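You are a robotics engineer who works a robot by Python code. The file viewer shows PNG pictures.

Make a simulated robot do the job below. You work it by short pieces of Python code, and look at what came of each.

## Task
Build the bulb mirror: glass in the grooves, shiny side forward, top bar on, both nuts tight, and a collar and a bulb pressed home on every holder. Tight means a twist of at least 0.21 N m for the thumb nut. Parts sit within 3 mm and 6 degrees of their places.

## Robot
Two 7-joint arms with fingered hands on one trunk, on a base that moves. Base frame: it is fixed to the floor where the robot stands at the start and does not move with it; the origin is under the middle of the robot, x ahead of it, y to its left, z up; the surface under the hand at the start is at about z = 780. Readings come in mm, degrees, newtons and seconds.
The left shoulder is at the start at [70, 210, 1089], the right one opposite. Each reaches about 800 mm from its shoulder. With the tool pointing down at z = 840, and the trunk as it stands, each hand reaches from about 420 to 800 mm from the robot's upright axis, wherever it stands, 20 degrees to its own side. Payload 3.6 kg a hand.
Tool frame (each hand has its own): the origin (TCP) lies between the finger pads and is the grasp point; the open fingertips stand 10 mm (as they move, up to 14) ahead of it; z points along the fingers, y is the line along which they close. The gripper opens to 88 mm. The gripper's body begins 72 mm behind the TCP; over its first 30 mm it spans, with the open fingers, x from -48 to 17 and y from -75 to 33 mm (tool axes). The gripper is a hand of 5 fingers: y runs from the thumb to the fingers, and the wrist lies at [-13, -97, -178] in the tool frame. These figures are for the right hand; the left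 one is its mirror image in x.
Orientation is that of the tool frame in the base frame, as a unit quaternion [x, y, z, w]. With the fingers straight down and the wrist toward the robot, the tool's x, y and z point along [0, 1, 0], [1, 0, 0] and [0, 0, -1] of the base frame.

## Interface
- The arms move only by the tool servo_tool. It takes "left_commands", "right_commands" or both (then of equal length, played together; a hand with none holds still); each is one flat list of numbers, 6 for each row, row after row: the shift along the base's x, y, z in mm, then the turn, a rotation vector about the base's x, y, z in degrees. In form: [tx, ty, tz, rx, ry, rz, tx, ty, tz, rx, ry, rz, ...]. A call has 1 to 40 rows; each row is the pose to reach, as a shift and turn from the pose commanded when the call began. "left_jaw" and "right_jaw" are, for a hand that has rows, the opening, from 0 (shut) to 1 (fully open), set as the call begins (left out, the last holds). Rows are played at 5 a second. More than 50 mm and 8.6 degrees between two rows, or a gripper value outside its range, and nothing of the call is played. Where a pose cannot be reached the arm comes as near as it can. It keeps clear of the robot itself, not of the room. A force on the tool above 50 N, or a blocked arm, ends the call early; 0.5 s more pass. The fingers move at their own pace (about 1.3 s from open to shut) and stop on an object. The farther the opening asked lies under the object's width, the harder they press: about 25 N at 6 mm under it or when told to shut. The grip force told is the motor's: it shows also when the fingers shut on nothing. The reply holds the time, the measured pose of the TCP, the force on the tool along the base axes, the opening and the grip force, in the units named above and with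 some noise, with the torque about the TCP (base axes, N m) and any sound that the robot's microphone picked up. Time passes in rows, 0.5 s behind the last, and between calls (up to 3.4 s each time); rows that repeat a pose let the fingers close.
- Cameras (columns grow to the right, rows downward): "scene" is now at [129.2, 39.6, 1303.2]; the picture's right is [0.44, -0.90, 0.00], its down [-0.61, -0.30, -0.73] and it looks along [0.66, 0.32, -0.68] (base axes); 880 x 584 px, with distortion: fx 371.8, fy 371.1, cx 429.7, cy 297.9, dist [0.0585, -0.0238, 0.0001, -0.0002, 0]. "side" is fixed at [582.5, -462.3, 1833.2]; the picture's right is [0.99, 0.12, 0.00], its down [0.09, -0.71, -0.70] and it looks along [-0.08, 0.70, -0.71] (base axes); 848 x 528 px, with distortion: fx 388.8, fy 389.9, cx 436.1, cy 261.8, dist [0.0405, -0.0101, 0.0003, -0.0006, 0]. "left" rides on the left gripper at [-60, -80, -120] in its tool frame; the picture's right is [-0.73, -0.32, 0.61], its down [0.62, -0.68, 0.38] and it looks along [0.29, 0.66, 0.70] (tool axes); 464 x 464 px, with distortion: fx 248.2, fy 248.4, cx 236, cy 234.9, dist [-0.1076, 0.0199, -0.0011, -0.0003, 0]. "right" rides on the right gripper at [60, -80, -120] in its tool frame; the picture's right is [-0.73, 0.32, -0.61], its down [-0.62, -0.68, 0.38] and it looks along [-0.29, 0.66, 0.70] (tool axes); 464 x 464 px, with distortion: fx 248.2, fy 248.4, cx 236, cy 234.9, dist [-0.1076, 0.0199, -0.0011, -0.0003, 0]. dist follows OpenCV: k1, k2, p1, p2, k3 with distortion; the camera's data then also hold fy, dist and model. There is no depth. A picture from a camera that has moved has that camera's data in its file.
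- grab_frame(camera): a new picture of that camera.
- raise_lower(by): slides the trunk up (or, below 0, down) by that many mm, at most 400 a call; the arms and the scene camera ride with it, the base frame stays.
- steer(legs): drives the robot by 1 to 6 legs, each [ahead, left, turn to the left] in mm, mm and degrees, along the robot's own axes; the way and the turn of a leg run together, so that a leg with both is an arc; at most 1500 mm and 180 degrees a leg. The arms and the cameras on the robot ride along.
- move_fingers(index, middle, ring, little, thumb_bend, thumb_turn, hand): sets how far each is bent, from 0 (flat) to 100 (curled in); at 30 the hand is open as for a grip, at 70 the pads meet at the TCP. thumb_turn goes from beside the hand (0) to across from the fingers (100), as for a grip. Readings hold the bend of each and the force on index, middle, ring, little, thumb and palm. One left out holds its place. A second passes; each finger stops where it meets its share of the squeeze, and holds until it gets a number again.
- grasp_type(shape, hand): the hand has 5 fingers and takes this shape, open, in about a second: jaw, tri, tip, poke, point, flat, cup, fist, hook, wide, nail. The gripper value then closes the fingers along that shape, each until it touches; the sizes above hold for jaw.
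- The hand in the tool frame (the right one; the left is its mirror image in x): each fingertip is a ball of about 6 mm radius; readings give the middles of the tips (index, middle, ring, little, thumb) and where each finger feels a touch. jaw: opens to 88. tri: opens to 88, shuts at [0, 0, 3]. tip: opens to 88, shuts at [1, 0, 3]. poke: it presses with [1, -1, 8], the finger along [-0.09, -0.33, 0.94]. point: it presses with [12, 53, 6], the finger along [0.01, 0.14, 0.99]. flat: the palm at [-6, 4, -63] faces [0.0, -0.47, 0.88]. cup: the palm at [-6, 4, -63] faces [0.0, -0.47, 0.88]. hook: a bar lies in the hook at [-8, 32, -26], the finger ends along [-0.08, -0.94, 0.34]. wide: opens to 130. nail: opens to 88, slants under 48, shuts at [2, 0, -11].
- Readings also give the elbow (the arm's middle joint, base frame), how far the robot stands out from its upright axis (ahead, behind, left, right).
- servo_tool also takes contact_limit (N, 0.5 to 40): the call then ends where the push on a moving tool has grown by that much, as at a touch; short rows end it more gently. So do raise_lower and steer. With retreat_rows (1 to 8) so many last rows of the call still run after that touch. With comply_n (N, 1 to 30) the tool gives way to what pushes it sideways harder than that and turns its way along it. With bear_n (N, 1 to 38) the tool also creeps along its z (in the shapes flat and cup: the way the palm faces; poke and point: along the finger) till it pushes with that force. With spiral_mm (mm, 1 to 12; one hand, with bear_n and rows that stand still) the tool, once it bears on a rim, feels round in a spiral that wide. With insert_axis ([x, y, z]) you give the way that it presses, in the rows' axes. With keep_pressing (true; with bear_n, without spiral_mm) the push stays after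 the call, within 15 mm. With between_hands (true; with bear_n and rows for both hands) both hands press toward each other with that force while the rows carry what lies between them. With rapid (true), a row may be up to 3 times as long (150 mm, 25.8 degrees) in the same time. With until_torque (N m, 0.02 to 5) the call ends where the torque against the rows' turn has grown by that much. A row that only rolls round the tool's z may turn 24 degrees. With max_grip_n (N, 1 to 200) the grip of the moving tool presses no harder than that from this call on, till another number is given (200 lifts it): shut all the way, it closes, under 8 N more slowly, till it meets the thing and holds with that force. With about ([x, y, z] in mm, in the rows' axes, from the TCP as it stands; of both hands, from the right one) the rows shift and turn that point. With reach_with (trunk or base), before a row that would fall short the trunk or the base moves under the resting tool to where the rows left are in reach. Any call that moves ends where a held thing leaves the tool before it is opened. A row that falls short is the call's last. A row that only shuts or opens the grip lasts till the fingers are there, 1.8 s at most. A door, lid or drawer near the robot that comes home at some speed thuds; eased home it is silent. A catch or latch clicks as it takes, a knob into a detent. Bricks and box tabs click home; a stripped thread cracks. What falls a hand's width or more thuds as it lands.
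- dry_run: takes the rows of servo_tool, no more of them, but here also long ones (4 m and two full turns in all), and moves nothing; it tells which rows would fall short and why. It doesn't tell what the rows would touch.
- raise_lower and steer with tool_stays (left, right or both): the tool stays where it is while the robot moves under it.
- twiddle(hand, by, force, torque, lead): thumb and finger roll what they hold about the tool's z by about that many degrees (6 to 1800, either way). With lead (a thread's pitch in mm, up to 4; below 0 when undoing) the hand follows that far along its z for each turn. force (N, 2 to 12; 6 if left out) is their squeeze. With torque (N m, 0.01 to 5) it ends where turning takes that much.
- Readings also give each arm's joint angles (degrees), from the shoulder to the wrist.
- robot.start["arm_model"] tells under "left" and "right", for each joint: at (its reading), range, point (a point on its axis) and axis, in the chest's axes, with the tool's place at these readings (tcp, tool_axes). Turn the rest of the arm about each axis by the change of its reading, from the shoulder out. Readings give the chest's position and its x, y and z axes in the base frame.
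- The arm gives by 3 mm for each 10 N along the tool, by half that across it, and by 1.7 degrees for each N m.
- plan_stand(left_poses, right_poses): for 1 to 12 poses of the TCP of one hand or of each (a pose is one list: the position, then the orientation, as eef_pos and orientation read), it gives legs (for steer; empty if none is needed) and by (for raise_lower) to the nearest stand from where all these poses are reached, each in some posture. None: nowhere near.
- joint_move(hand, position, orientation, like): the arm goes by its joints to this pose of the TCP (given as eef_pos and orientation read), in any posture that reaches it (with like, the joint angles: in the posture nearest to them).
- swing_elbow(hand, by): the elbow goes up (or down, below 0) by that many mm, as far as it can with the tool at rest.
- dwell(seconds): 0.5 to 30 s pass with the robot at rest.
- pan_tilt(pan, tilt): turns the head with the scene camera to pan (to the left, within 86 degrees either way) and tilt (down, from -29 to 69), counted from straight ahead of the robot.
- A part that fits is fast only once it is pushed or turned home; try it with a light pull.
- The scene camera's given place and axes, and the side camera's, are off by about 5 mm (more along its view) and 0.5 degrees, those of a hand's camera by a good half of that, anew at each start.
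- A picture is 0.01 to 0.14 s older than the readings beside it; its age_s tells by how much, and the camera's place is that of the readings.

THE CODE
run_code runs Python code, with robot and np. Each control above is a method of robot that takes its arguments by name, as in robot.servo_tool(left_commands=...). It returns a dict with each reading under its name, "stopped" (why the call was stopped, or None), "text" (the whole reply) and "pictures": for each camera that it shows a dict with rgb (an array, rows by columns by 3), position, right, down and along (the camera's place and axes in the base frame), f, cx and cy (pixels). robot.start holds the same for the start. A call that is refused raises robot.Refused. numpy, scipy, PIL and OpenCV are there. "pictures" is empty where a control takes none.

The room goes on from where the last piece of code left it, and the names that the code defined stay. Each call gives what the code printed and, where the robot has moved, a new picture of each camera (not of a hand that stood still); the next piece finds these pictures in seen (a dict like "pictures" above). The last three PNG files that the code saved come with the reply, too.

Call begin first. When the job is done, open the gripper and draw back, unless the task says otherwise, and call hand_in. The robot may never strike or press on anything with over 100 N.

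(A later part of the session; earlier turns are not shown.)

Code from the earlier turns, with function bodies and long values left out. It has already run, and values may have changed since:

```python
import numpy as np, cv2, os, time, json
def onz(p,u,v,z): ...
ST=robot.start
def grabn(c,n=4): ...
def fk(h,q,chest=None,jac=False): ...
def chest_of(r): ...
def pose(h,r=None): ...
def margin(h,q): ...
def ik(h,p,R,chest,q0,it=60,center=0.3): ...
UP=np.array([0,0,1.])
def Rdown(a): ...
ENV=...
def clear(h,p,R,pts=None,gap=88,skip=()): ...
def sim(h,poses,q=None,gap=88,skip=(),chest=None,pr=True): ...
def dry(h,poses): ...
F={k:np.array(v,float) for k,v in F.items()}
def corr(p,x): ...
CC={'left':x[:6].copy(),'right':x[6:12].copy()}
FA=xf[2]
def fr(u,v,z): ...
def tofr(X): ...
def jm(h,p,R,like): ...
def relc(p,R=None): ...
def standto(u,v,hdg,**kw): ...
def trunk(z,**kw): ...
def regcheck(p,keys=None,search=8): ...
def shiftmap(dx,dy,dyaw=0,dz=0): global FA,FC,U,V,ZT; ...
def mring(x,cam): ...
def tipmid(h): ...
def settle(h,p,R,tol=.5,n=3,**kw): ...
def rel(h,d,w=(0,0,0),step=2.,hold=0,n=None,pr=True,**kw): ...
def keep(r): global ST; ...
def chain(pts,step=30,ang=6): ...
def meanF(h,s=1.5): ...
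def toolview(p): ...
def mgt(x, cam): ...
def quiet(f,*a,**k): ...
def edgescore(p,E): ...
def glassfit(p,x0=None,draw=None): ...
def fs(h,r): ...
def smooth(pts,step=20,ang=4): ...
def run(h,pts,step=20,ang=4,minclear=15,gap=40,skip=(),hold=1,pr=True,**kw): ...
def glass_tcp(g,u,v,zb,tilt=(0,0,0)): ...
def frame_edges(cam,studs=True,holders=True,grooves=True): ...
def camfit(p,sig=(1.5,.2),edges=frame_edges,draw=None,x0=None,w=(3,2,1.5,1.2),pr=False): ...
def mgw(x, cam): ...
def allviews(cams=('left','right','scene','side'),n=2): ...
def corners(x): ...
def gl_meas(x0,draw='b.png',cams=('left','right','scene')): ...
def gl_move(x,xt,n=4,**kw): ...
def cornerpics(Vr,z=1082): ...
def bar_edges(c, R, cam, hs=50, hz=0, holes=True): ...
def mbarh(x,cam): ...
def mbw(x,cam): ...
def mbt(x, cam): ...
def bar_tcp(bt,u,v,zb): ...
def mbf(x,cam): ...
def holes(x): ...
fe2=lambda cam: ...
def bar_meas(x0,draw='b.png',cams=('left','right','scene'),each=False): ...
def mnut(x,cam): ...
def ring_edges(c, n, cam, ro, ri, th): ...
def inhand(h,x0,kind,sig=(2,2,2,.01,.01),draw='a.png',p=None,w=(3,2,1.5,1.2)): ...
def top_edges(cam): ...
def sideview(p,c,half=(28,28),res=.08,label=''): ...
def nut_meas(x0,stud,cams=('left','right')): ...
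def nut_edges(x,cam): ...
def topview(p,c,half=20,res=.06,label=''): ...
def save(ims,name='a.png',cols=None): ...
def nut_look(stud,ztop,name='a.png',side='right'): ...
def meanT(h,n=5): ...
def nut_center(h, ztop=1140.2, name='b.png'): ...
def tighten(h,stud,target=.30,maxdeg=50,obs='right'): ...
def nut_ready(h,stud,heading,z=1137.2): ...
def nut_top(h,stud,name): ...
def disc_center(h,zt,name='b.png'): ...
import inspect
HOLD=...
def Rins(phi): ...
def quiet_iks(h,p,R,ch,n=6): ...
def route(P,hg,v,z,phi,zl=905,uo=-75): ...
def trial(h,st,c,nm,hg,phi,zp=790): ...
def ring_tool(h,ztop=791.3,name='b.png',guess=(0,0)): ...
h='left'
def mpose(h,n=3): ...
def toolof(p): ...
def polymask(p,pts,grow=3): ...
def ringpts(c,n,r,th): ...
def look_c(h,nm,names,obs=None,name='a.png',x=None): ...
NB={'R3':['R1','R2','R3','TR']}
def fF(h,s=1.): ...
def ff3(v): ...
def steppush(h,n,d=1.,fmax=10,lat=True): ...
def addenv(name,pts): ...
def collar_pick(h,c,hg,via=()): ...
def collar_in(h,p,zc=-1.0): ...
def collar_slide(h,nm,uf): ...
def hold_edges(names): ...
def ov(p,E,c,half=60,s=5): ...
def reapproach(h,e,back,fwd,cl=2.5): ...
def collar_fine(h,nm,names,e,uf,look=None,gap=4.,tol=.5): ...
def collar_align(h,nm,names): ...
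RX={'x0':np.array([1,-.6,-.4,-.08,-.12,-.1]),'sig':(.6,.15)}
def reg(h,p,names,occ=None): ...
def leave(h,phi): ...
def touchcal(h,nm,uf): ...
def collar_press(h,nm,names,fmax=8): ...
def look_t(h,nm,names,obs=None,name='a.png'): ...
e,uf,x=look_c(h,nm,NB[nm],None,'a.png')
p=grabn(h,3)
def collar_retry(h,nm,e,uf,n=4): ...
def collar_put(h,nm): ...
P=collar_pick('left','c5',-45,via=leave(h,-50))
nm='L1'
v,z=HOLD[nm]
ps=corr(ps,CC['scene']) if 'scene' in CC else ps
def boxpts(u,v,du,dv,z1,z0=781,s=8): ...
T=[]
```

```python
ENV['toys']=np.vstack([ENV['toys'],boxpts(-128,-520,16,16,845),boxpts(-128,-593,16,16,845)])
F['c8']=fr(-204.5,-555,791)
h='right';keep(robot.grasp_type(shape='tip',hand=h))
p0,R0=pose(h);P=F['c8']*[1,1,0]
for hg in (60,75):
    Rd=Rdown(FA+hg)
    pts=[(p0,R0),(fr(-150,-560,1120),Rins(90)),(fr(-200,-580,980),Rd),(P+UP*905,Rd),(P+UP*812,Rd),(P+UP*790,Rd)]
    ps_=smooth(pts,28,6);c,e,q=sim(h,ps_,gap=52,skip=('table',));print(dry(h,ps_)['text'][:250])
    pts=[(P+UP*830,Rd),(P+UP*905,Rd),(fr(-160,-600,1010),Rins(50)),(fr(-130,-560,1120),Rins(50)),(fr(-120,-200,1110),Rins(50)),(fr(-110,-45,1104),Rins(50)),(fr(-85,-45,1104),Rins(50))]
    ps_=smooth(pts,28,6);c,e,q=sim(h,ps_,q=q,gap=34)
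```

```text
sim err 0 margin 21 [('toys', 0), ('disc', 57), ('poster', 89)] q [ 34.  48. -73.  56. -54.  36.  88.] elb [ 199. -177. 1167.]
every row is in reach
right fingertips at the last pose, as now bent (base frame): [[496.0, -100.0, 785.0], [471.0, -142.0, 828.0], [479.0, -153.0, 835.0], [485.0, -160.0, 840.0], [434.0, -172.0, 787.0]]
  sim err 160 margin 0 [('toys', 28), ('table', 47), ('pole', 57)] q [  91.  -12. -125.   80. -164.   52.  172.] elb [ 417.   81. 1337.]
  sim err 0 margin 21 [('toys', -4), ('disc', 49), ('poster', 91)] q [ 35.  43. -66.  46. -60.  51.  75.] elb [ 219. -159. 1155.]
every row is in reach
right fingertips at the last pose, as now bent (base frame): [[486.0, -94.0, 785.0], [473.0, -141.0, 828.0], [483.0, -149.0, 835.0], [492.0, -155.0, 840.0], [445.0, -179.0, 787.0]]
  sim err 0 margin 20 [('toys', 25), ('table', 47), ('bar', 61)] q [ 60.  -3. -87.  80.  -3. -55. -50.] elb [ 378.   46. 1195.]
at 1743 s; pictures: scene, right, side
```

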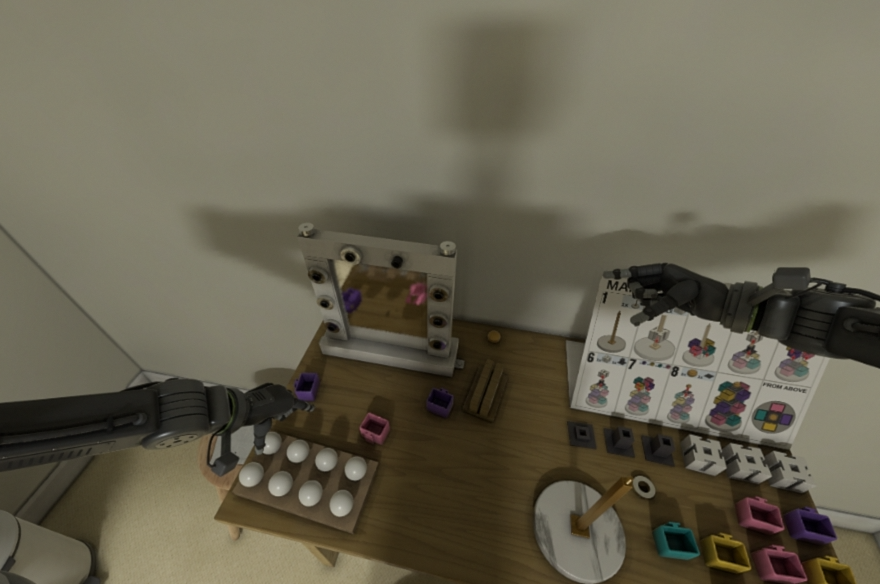

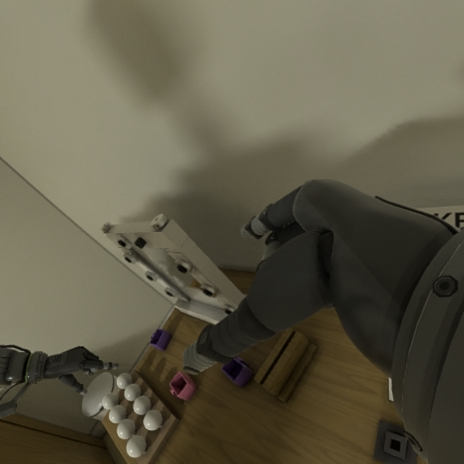

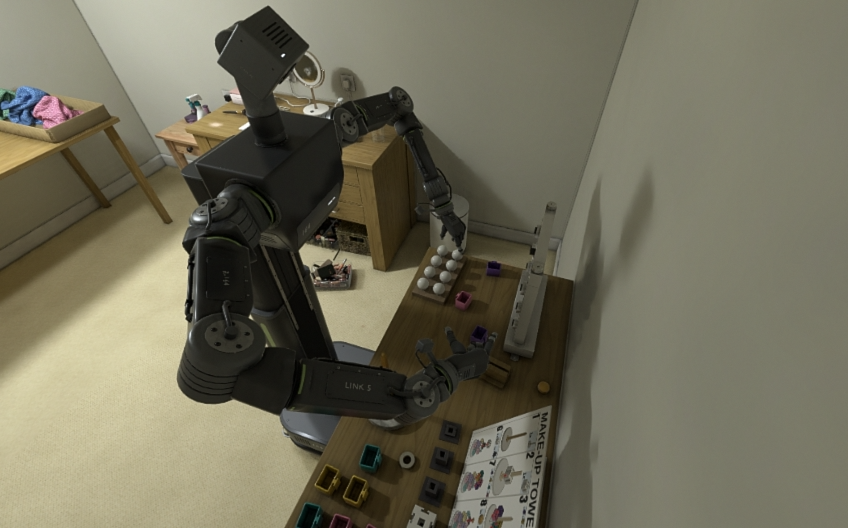

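```python
ENV['toys']=np.vstack([boxpts(-287,-582,28,28,822,s=7),boxpts(-289,-655,28,28,822,s=7),boxpts(-215,-730,30,30,822),boxpts(-289,-731,30,30,822),boxpts(-214,-807,30,30,822)]+[boxpts(-128,v_,28,28,838,s=7) for v_ in (-662,-732,-803)]+[boxpts(-128,v_,28,28,792,s=7) for v_ in (-446,-520,-593)]+[boxpts(-128,v_,16,16,830) for v_ in (-446,-520,-593)])
ch=chest_of(ST)
for hg in (-30,-15,0,15,30,45,60):
    Rd=Rdown(FA+hg);q,e,pts=ik(h,P+UP*790,Rd,ch,[30,30,-70,80,20,-30,20])
    s=sorted(clear(h,P+UP*790,Rd,pts,52,('table',)).items(),key=lambda kv:kv[1])[:2]
    print(hg,'e%.0f m%.0f'%(e,margin(h,q).min()),q.round(),[(k,round(x)) for k,x in s])
```

```text
-30 e0 m29 [  3.  32. -27.  83.  -5. -52.  67.] [('toys', 10), ('pole', 24)]
-15 e0 m40 [  6.  41. -37.  82.   4. -41.  61.] [('toys', 9), ('pole', 20)]
0 e0 m52 [ 11.  47. -47.  80.  15. -29.  49.] [('toys', 8), ('pole', 34)]
15 e0 m63 [ 20.  52. -61.  77.  34. -18.  29.] [('toys', 9), ('pole', 57)]
30 e0 m39 [  50.   53. -108.   71.   58.    1.   18.] [('toys', 12), ('disc', 72)]
45 e0 m36 [  52.   51. -111.   65.   -5.   14.   71.] [('toys', 14), ('disc', 66)]
60 e0 m48 [ 47.  49. -99.  56. -28.  30.  76.] [('toys', 17), ('disc', 57)]
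at 1743 s; pictures: none, as the robot has not moved
```

```python
hg=65;Rd=Rdown(FA+hg)
run(h,[(fr(-150,-560,1120),Rins(90)),(fr(-200,-580,980),Rd),(P+UP*905,Rd),(P+UP*830,Rd)],step=25,ang=6,gap=52,right_jaw=.58)
o=ring_tool(h,791.3);fs(h,ST);p0,R0=pose(h);print(tofr(p0+R0@o['X']))
pts=[(p0,R0),(P+UP*905,Rd),(fr(-160,-600,1010),Rins(50)),(fr(-130,-560,1120),Rins(50)),(fr(-120,-200,1110),Rins(50)),(fr(-110,-45,1104),Rins(50)),(fr(-85,-45,1104),Rins(50))]
ps_=smooth(pts,28,6);c,e,q=sim(h,ps_,gap=34);print(dry(h,ps_)['text'][:250])
```

```text
sim err 0 margin 21 [('toys', 34), ('table', 41), ('disc', 62)] q [ 35.  53. -70.  65. -62.  40.  94.] elb [ 187. -195. 1186.]
  err 0.8
t=1755 stop=None
 R p=[ 467.  -134.8  830.1] y=[0.602, 0.799, 0.001] z=[-0.001, 0.003, -1.0] F=[-0.2, 0.5, -0.4] T=[0.02, -0.04, 0.0] gap=52.5 gf=0.0 ff=[0.0, 0.0, 0.0, 0.0, 0.0, 0.1]
    q=[38, 54, -76, 65, -57, 38, 92] elb=[193, -194, 1194]
  ring in tool [-2.9 -0.4 38.8] r 19.2 10.5 q 0.74 m 0.76
1755.2 tips [[-0.6, 31.0, 3.7], [-8.2, -3.1, -39.4], [0.0, -31.8, 2.3]] ff [0.0, 0.0, 0.0, 0.0, 0.0, 0.1] gf 0.0 [47.0, 93.0, 95.0, 96.0, 46.0, 100.0] tip
[-201.4 -556.3  791.3]
  sim err 163 margin 0 [('toys', 38), ('table', 47), ('pole', 59)] q [  91.  -12. -125.   80. -164.   52.  172.] elb [ 418.   81. 1337.]
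right hand would fall short: row 31, 32, 33, 34, 35, 36, 37, 38, 39, 40 (row 31: joint 5 at its end (1 is at the shoulder); short by 15.0 mm and 0.0 degrees; another posture of the arm reaches the last pose; with reach_with the robot looks for a plac
at 1755 s; pictures: scene, right, side, b.png
```

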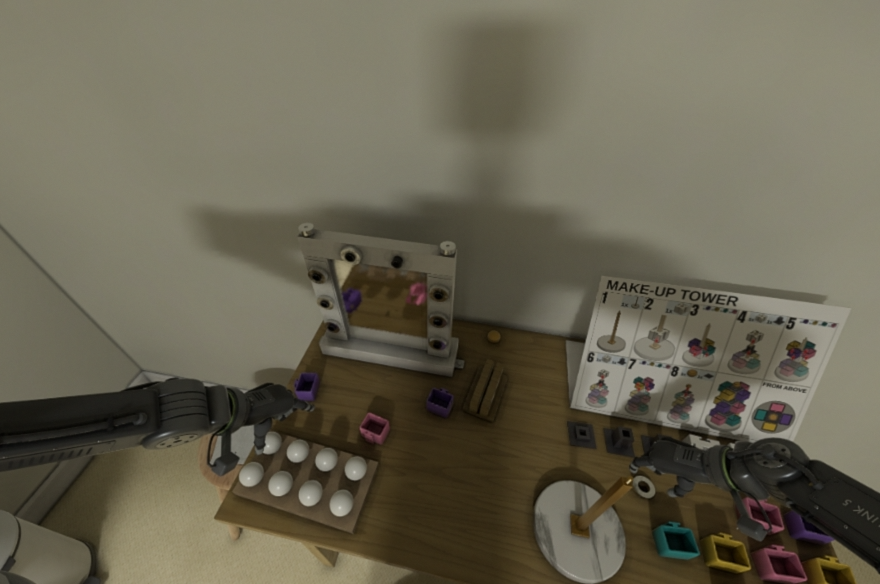

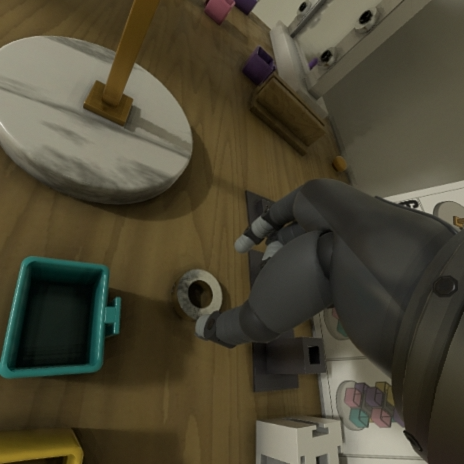

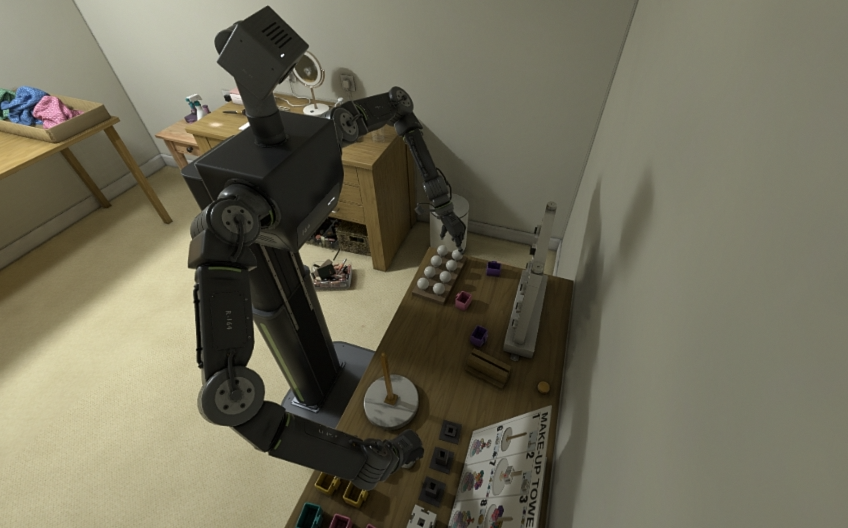

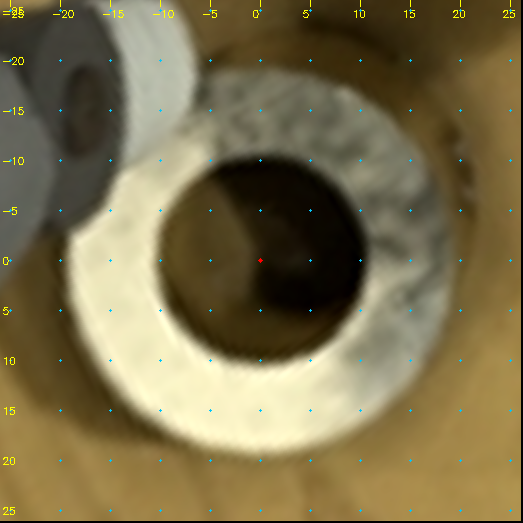

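```python
F['c8']=p0+R0@o['X'];P=F['c8']*[1,1,0]
def r8(ph0,ph1):
    return [(P+UP*905,Rd),(fr(-200,-580,980),Rd),(fr(-150,-560,1120),Rins(ph0)),(fr(-120,-250,1120),Rins(ph0)),(fr(-110,-45,1104),Rins(ph1)),(fr(-85,-45,1104),Rins(ph1))]
for ph0,ph1 in ((90,50),(90,70),(110,60),(70,50),(120,90)):
    ps_=smooth([(p0,R0)]+r8(ph0,ph1),28,6);print(ph0,ph1);c,e,q=sim(h,ps_,gap=34);print('   ',dry(h,ps_)['text'][:150].split('\n')[0])
```

```text
90 50
  sim err 0 margin 18 [('pole', 16), ('toys', 38), ('table', 47)] q [ 47.  -5. -72.  80.  -9. -54. -66.] elb [ 346.   64. 1149.]
    every row is in reach
90 70
  sim err 0 margin 19 [('pole', 16), ('toys', 38), ('table', 47)] q [ 39.  -4. -65.  81. -22. -39. -50.] elb [ 318.   61. 1120.]
    every row is in reach
110 60
  sim err 0 margin 16 [('pole', 1), ('toys', 38), ('table', 47)] q [ 38.  -7. -62.  81. -16. -45. -67.] elb [ 316.   75. 1119.]
    every row is in reach
70 50
  sim err 0 margin 20 [('toys', 38), ('pole', 40), ('table', 47)] q [ 57.  -3. -84.  80.  -4. -55. -53.] elb [ 373.   48. 1186.]
    every row is in reach
120 90
  sim err 0 margin 6 [('pole', -7), ('toys', 38), ('table', 47)] q [ 19. -16. -40.  78. -24. -14. -67.] elb [ 244.  133. 1081.]
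    every row is in reach
at 1755 s; pictures: scene, side
```

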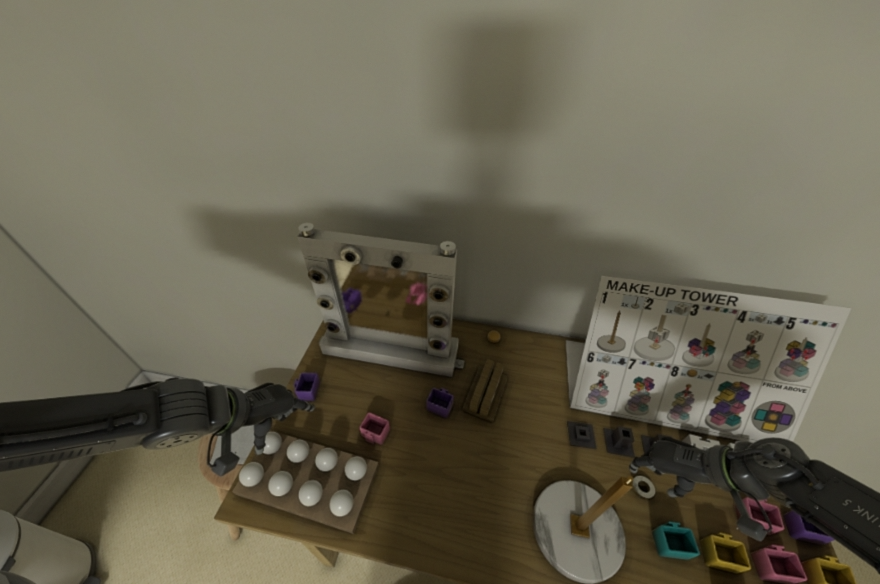

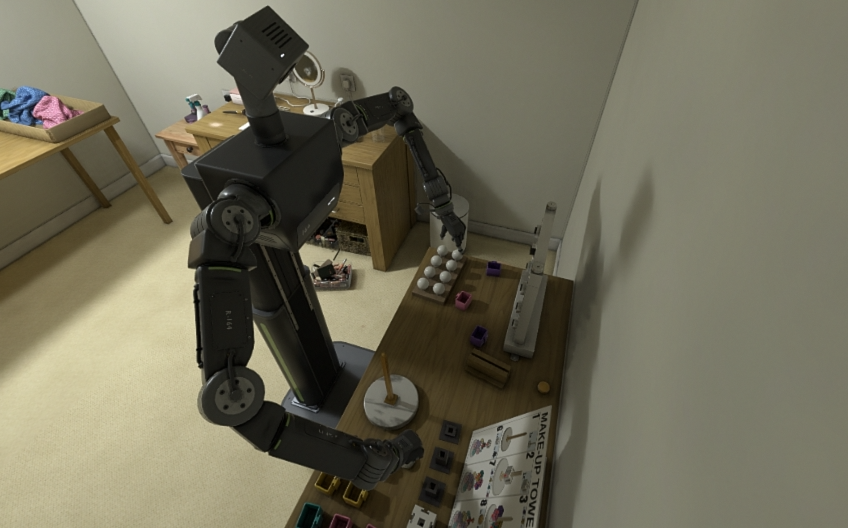

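```python
src=inspect.getsource(collar_pick).replace("run(h,list(via)+[(P+UP*905,Rd),(P+UP*812,Rd)]","run(h,(list(via)+[(P+UP*905,Rd)] if via is not None else [])+[(P+UP*812,Rd)]")
exec(src)
P=collar_pick('right','c8',hg,via=None)
pts=[(P+UP*905,Rd),(fr(-200,-580,980),Rd),(fr(-150,-560,1150),Rins(70))]
run(h,pts,step=25,ang=5,gap=34);fs(h,ST);print(tofr(ST['right_elbow']))
```

```text
sim err 0 margin 41 [('toys', 19), ('table', 23), ('disc', 60)] q [ 37.  51. -74.  59. -56.  40.  88.] elb [ 201. -187. 1180.]
  err 1.2
t=1757 stop=None
 R p=[ 469.6 -136.   811.4] y=[0.602, 0.799, 0.0] z=[0.0, 0.0, -1.0] F=[-1.0, -0.1, 0.9] T=[0.03, -0.02, 0.01] gap=54.3 gf=0.0 ff=[0.0, 0.0, 0.1, 0.0, 0.0, 0.0]
    q=[37, 50, -74, 59, -55, 40, 88] elb=[199, -184, 1178]
  ring in tool [-0.6  0.4 20.6] r 19.3 10.7 q 0.61 m 0.69
  touch z 790.8 True
  ring in tool [ 0.4 -0.1 -1.2] r 18.4 10.6 q 0.61 m 0.49
1765.9 tips [[1.3, 21.0, 3.2], [-6.4, -2.4, -49.6], [1.1, -24.5, 3.4]] ff [8.1, 0.0, 0.0, 0.0, 8.2, 0.1] gf 9.0 [57.0, 100.0, 100.0, 100.0, 55.0, 100.0] tip
  in hand [-0.6 -2.5 -0.5  1.4  0.9]
  sim err 3 margin 25 [('toys', 39), ('table', 49), ('disc', 70)] q [  37.   90.  -67.  116. -126.  -16.   93.] elb [  73. -250. 1332.]
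  err 1.3
t=1773 stop=None
 R p=[ 519.5 -150.8 1149.2] y=[0.196, 0.922, -0.334] z=[0.979, -0.206, 0.006] F=[0.1, -0.3, -0.1] T=[-0.02, -0.01, 0.0] gap=31.1 gf=8.9 ff=[8.8, 0.0, 0.0, 0.0, 8.9, 0.1]
    q=[-18, 57, 12, 115, -72, 26, 22] elb=[34, -191, 1180]
1773.1 tips [[-1.0, 18.8, 2.7], [-6.4, -2.4, -49.6], [2.1, -24.9, 2.9]] ff [8.8, 0.0, 0.0, 0.0, 8.9, 0.1] gf 8.9 [57.0, 100.0, 100.0, 100.0, 55.0, 99.0] tip
[-616.1 -698.6 1179.5]
at 1773 s; pictures: scene, right, side, c.png
```

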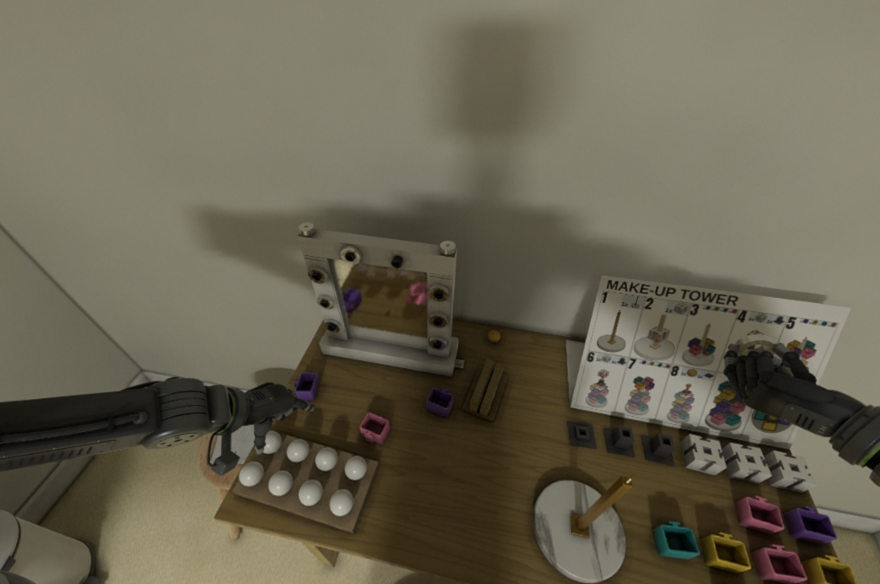

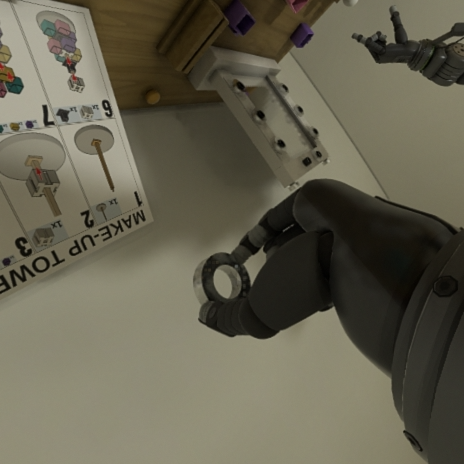

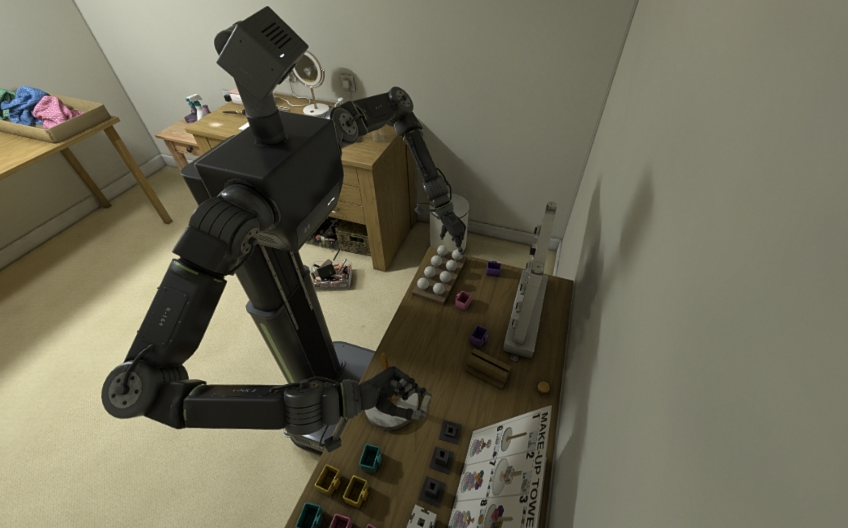

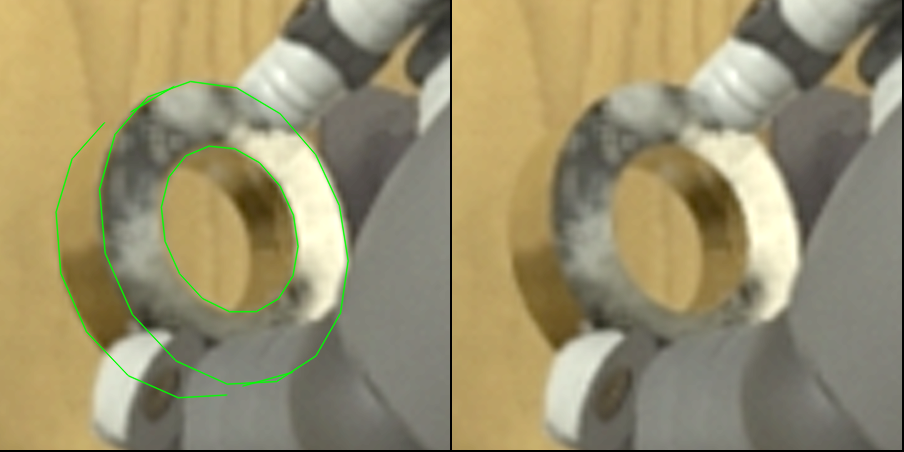

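```python
pd_=grabn('side',2)
for px,z_ in (((415,119),760),((372,153),760),((385,268),0),((414,228),0),((448,205),420)): print(px,tofr(onz(pd_,*px,z_)).round())
print(ST['stands out'])
def realclear(h,gap=34):
    q=np.array(ST[h+'_joint angles']);p,R,pts=fk(h,q,chest_of(ST))[:3];s=sorted(clear(h,*pose(h),pts,gap).items(),key=lambda kv:kv[1])[:3]
    print(h,'elbow',tofr(ST[h+'_elbow']).round(),[(k,round(x)) for k,x in s])
realclear('right')
for c in ('bf0','bf3','bb0','bb3'): print(c,tofr(F[c]).round(1))
```

```text
(415, 119) [-869. 1244.  760.]
(372, 153) [-945.  804.  760.]
(385, 268) [-900.  696.    0.]
(414, 228) [-865. 1129.   -0.]
(448, 205) [-556.  935.  420.]
[525.0, 267.0, 577.0, 543.0]
right elbow [-616. -699. 1180.] [('pole', 145), ('poster', 243), ('toys', 272)]
bf0 [-356.4  -18.9  825.2]
bf3 [-343.7  160.8  824.7]
bb0 [-296.6  -23.2  825.3]
bb3 [-283.9  156.7  824.6]
at 1773 s; pictures: none, as the robot has not moved
```

```python
standto(-680,-80,0);fs(h,ST);realclear('right');realclear('left',88)
keep(robot.pan_tilt(pan=0,tilt=46))
run(h,[(fr(-130,-250,1150),Rins(65))],step=25,ang=5,gap=34);realclear('right')
run(h,[(fr(-110,-45,1110),Rins(50)),(fr(-85,-45,1104),Rins(50))],step=25,ang=5,gap=34);realclear('right');fs(h,ST)
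nm='TR';NB[nm]=['TR','R3','R2','R1','L1','L2']
RXL=dict(RX);RX['x0']=np.zeros(6);RX['sig']=(4,.2)
e,uf,x=look_c(h,nm,NB[nm],None,'a.png')
p=grabn(h,3);q,xx=reg(h,p,NB[nm],ringpts(x[:3],np.array([0,0,-1.]),19.15,10))
save([ov(q,hold_edges(NB[nm])(q['position']),fr(-25,-70,1030),150,4)],'b.png')
```

```text
stop None
stand [-680.2  -78.9 1347. ] hdg 0.1
1775.3 tips [[-1.0, 18.8, 2.7], [-6.4, -2.4, -49.6], [0.1, -25.4, 3.0]] ff [8.3, 0.0, 0.0, 0.0, 8.3, 0.1] gf 8.6 [58.0, 100.0, 100.0, 100.0, 55.0, 100.0] tip
right elbow [-637. -549. 1183.] [('pole', 86), ('poster', 262), ('toys', 275)]
left elbow [-572.  435. 1290.] [('tray', 78), ('table', 139), ('boxes', 142)]
  sim err 0 margin 21 [('pole', 65), ('bar', 133), ('nuts', 134)] q [   8.   36.  -15.  123. -137.   40.   67.] elb [ 149.   24. 1099.]
  err 1.2
t=1780 stop=None
 R p=[ 601.9  147.5 1150.8] y=[0.186, 0.887, -0.422] z=[0.979, -0.204, 0.002] F=[-0.1, -0.1, -0.7] T=[-0.02, 0.01, -0.02] gap=30.7 gf=9.5 ff=[8.3, 0.0, 0.0, 0.1, 8.2, 0.1]
    q=[8, 40, -16, 123, -137, 37, 70] elb=[145, 12, 1113]
right elbow [-549. -477. 1113.] [('pole', 96), ('bar', 133), ('nuts', 134)]
  sim err 85 margin 0 [('bar', 61), ('glass', 73), ('hold', 76)] q [  22.    3.  -37.  102. -164.   51.   71.] elb [ 260.  180. 1072.]
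Traceback (most recent call last):
  File "code145", line 4, in <module>
    run(h,[(fr(-110,-45,1110),Rins(50)),(fr(-85,-45,1104),Rins(50))],step=25,ang=5,gap=34);realclear('right');fs(h,ST)
    ~~~^^^^^^^^^^^^^^^^^^^^^^^^^^^^^^^^^^^^^^^^^^^^^^^^^^^^^^^^^^^^^^^^^^^^^^^^^^^^^^^^^^^
  File "code42", line 11, in run
    if 'every row is in reach' not in d['text']: raise Abort(d['text'])
                                                 ^^^^^^^^^^^^^^^^^^^^^^
Abort: right hand would fall short: row 8, 9, 10, 11, 12, 13 (row 8: joint 5 at its end (1 is at the shoulder); short by 17.0 mm and 1.0 degrees; another posture of the arm reaches the last pose; with reach_with the robot looks for a place from which the rows are in reach)
right fingertips at the last pose, as now bent (base frame): [[693.0, 355.0, 1090.0], [640.0, 353.0, 1109.0], [635.0, 362.0, 1121.0], [633.0, 368.0, 1130.0], [686.0, 321.0, 1119.0]]
at 1780 s; pictures: scene, right, left, side
```

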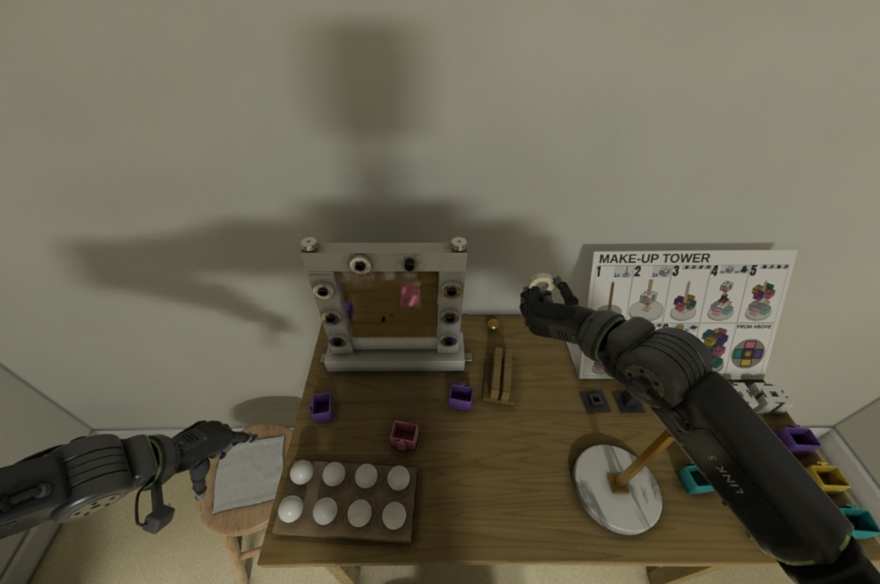

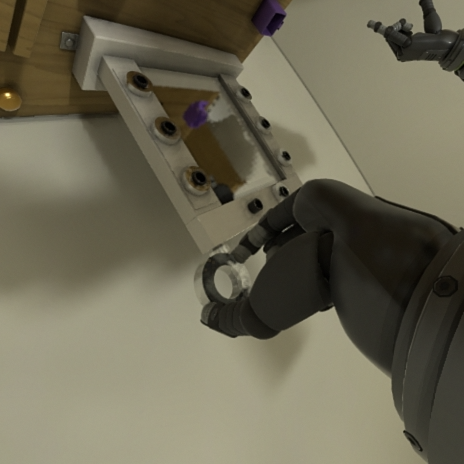

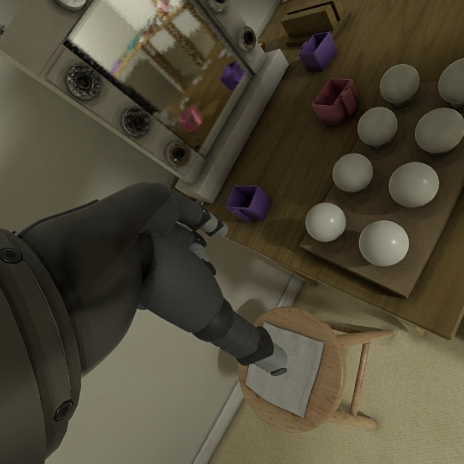

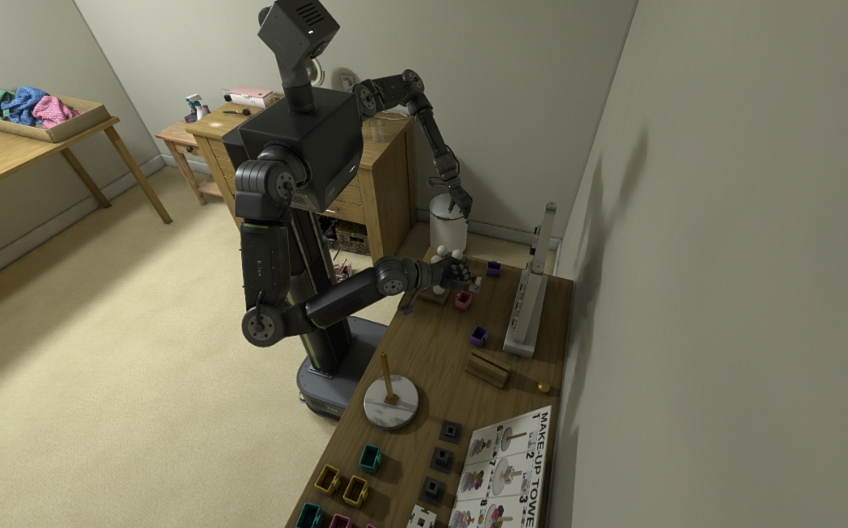

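```python
for ph in (70,85,100,115):
    ps_=smooth([pose(h),(fr(-125,-200,1140),Rins(ph)),(fr(-110,-45,1110),Rins(ph)),(fr(-85,-45,1104),Rins(ph)),(fr(-22,-45,1104),Rins(ph))],28,6);print(ph);c,e,q=sim(h,ps_,gap=34,skip=('bar','hold','glass'));print('   ',dry(h,ps_)['text'][:150].split('\n')[0])
```

```text
70
  sim err 4 margin 0 [('postR', 37), ('nuts', 48), ('studR', 60)] q [  26.   -3.  -26.   84. -157.   32.   60.] elb [ 282.  205. 1083.]
    every row is in reach
85
  sim err 0 margin 12 [('postR', 32), ('nuts', 49), ('studR', 59)] q [  24.   -3.  -25.   82. -140.   21.   55.] elb [ 275.  203. 1078.]
    every row is in reach
100
  sim err 0 margin 21 [('postR', 29), ('nuts', 52), ('studR', 59)] q [  27.    5.  -36.   78. -111.    3.   49.] elb [ 281.  166. 1085.]
    every row is in reach
115
  sim err 0 margin 15 [('postR', 28), ('nuts', 56), ('studR', 61)] q [ 21.  -8. -19.  73. -56.  17. -12.] elb [ 267.  229. 1075.]
    every row is in reach
at 1780 s; pictures: scene, side
```

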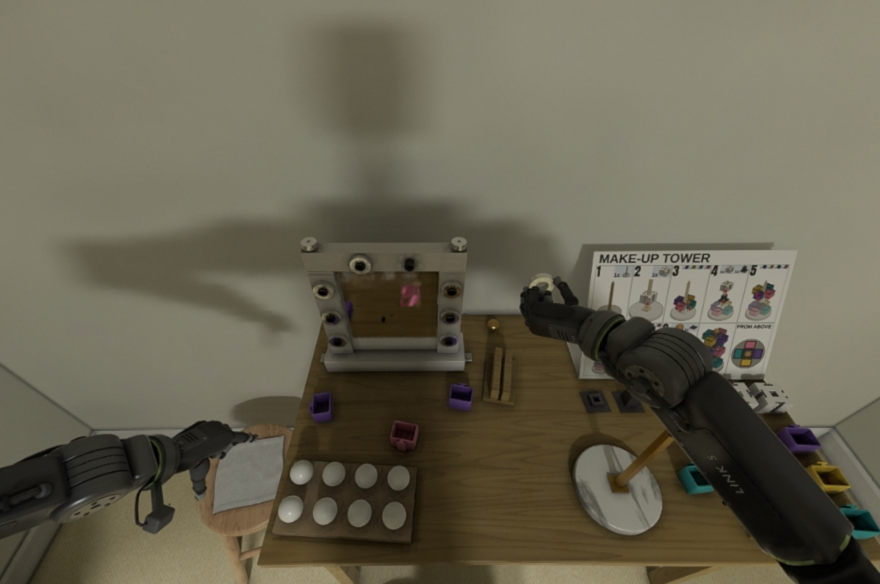

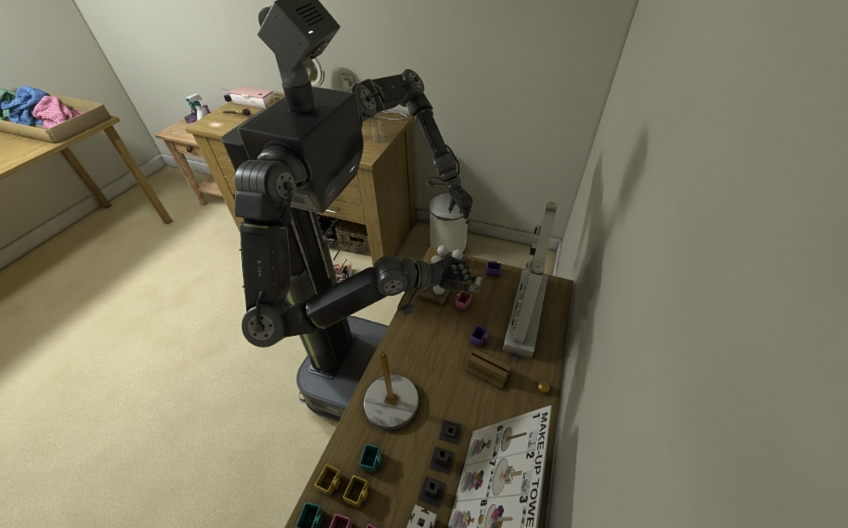

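```python
ph=90
run(h,[(fr(-125,-200,1140),Rins(ph)),(fr(-110,-45,1110),Rins(ph)),(fr(-85,-45,1104),Rins(ph))],step=22,ang=5,gap=34);realclear('right');fs(h,ST)
nm='TR';NB[nm]=['TR','R3','R2','R1','TL']
RXL=dict(RX);RX['x0']=np.zeros(6);RX['sig']=(4,.2)
e,uf,x=look_c(h,nm,NB[nm],None,'a.png')
p=grabn(h,3);q,xx=reg(h,p,NB[nm],ringpts(x[:3],np.array([0,0,-1.]),19.15,10))
save([ov(q,hold_edges(NB[nm])(q['position']),fr(-25,-70,1050),190,3)],'b.png')
```

```text
sim err 0 margin 18 [('bar', 61), ('hold', 68), ('postR', 69)] q [  11.   -4.  -23.   96. -142.   23.   55.] elb [ 214.  224. 1053.]
  err 2.5
t=1784 stop=None
 R p=[ 688.3  341.4 1102.2] y=[0.203, 0.979, -0.006] z=[0.979, -0.203, -0.001] F=[0.3, -0.5, -0.7] T=[-0.03, 0.04, 0.01] gap=31.1 gf=8.7 ff=[8.5, 0.0, 0.0, 0.0, 8.5, 0.0]
    q=[13, 1, -28, 97, -149, 19, 68] elb=[217, 197, 1056]
right elbow [-516. -281. 1056.] [('bar', 61), ('hold', 67), ('postR', 69)]
1783.8 tips [[0.5, 20.1, 3.4], [-6.4, -2.4, -49.6], [0.2, -24.9, 2.2]] ff [8.5, 0.0, 0.0, 0.0, 8.5, 0.0] gf 8.7 [57.0, 100.0, 100.0, 100.0, 55.0, 100.0] tip
 collar [-0.93, -2.57, -0.62, 0.98, 0.71] reg [1.82, -1.1, 0.42, -0.11, 0.05, 0.17] far u -74.0 need dv 1.60 dz 1.40 tilt v -0.7 z -0.7
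at 1784 s; pictures: scene, right, side, a.png, b.png
```

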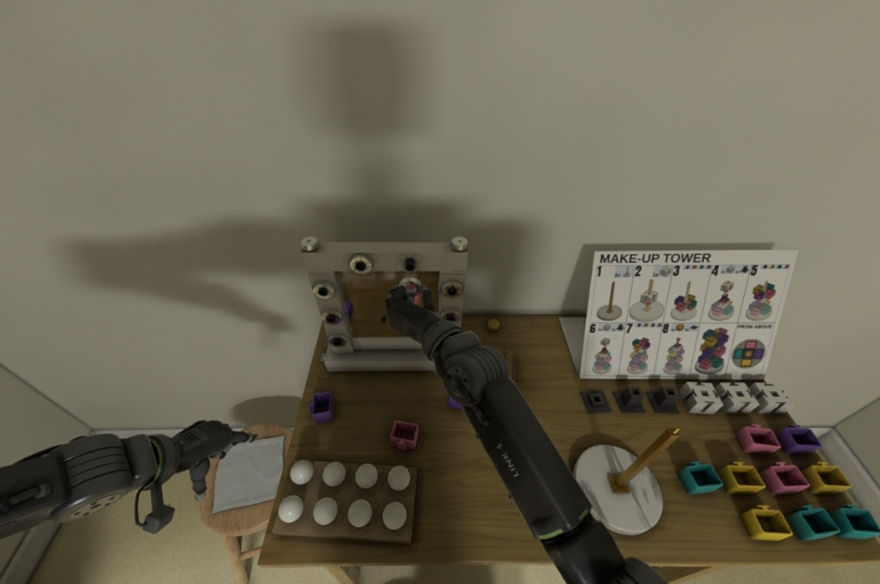

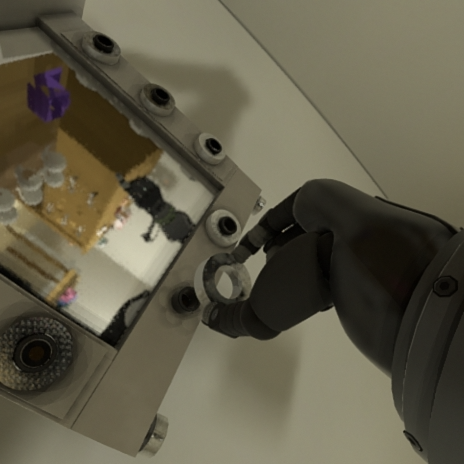

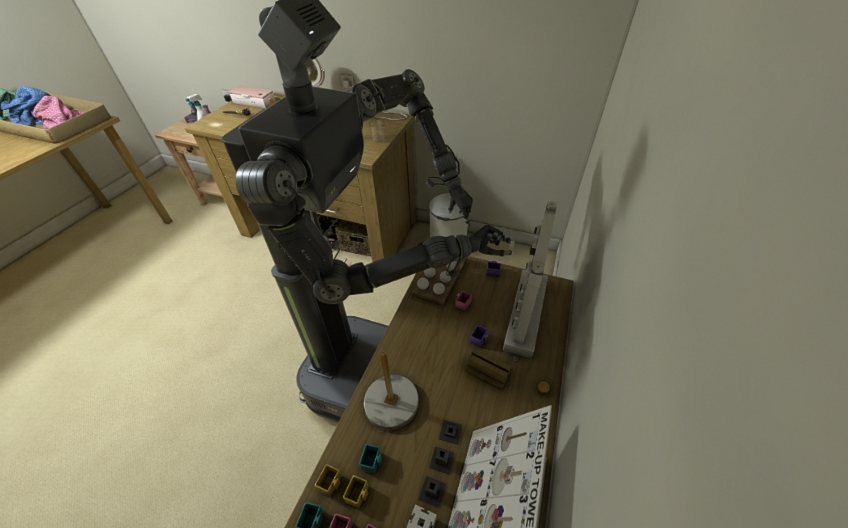

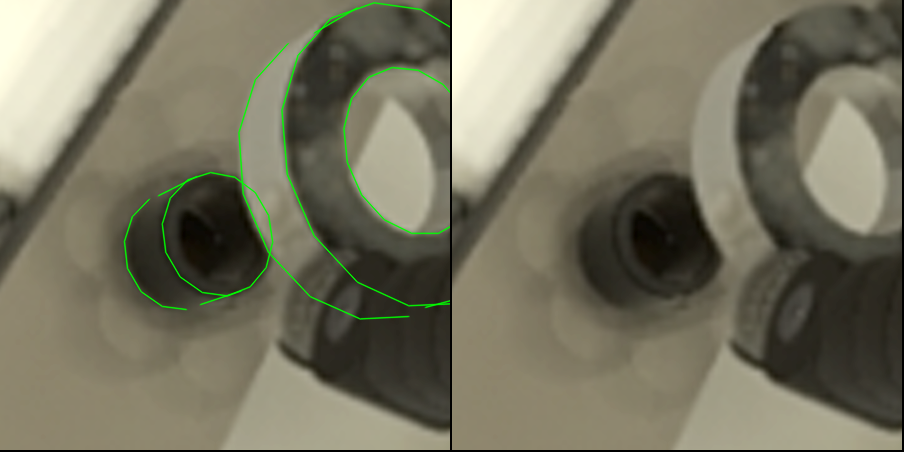

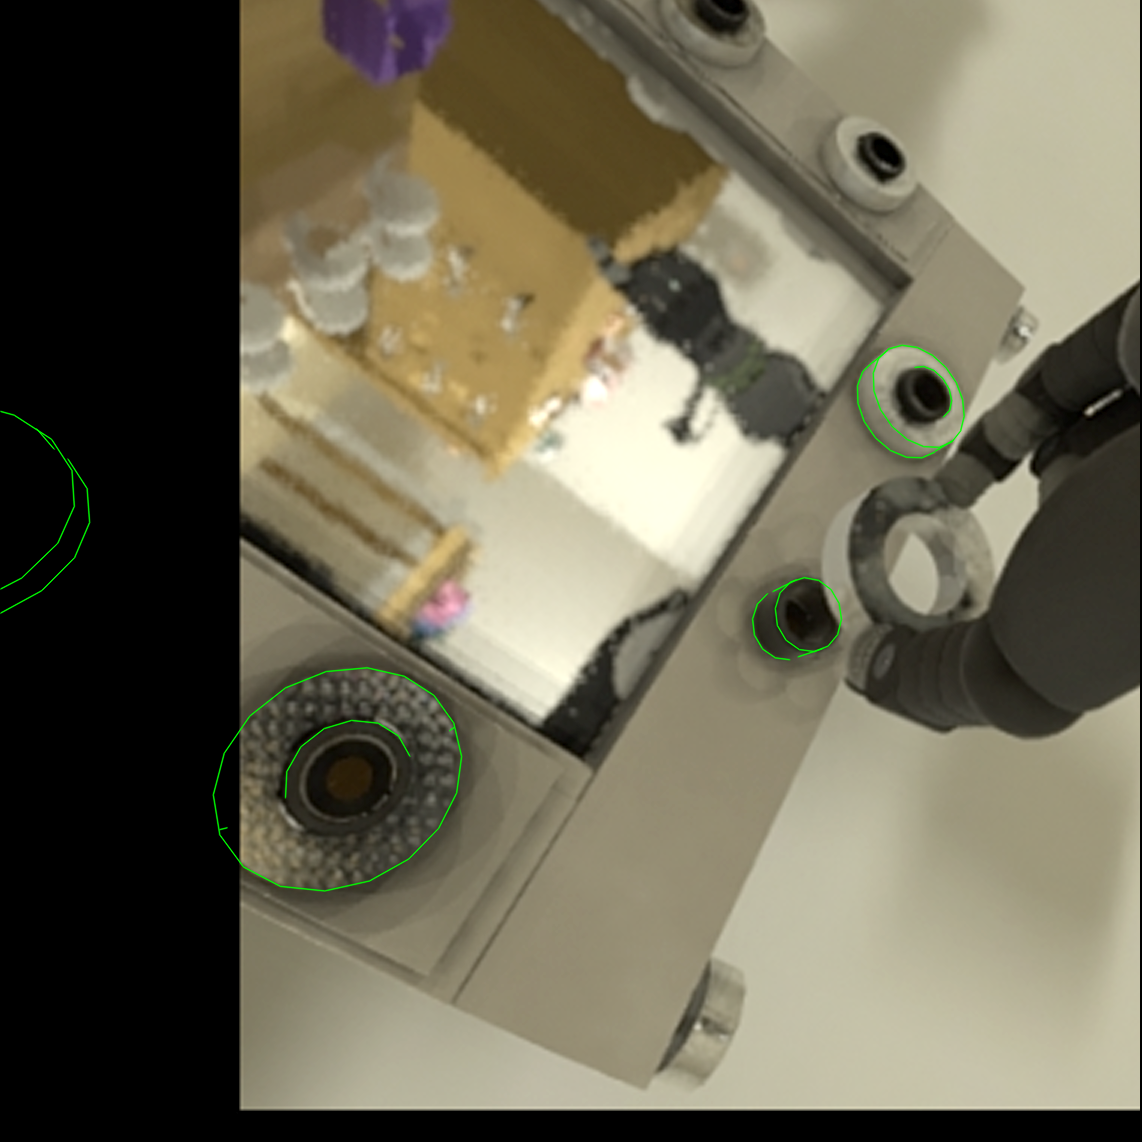

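```python
NB[nm]=['TR','R3','TL','L1','L2','L3'];RX['x0']=np.array([1.2,-.8,.3,-.08,.04,.12]);RX['sig']=(2,.3)
ok,e,uf=collar_put(h,nm);realclear('right')
```

```text
collar [-0.92, -2.57, -0.62, 0.83, 0.83] reg [2.13, -0.69, 0.32, 0.1, -0.01, 0.03] far u -73.6 need dv 1.63 dz 1.19 tilt v -0.6 z -0.8
 collar [-0.95, -2.56, -0.63, 0.96, 0.81] reg [2.5, -0.18, 0.34, -0.03, 0.01, -0.0] far u -44.4 need dv 0.52 dz -1.23 tilt v -0.7 z -0.8
 collar [-0.92, -2.57, -0.62, 1.14, 0.9] reg [2.78, 0.46, 0.77, -0.04, -0.03, 0.02] far u -34.1 need dv -0.67 dz -0.05 tilt v -1.0 z -0.8
 collar [-0.45, -2.54, -0.34, 0.89, 1.21] reg [1.75, -0.32, 0.33, -0.04, -0.06, 0.04] far u -32.2 need dv 0.29 dz 0.97 tilt v -0.7 z -1.3
 collar [-1.19, -2.65, -0.89, 1.17, 0.58] reg [1.83, 0.45, 0.46, 0.01, -0.07, 0.05] far u -33.5 need dv -0.40 dz -0.58 tilt v -1.1 z -0.6
 collar [-0.84, -2.66, -0.53, 1.07, 0.73] reg [2.21, 0.37, 0.09, 0.05, -0.1, 0.08] far u -33.1 need dv 0.68 dz 0.12 tilt v -0.9 z -0.7
  slide far u -12.5 [-1.2  0.2  0. ] True
 collar [-0.57, -2.43, -1.04, 0.68, 0.1] reg [2.16, 0.54, 0.86, -0.05, 0.03, 0.08] far u -14.2 need dv 0.16 dz -0.35 tilt v -0.6 z -0.2
True
 reg [2.16, -0.41, 0.06, 0.01, -0.02, 0.11] tips u -38.1 need dv -1.69 dz 1.25
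  press [ -35.2  -45.3 1102.9] [-2.9 -0.3  0.4] [0.8, 0.1, 0.1, 0.1, 2.8, 0.0]
 reg [2.01, -0.31, -0.74, -0.04, -0.08, 0.09] tips u -62.6 need dv -1.00 dz -0.10
right elbow [-499. -274. 1060.] [('hold', 33), ('bar', 43), ('postR', 55)]
at 1817 s; pictures: scene, right, side, c.png, b.png, a.png
```

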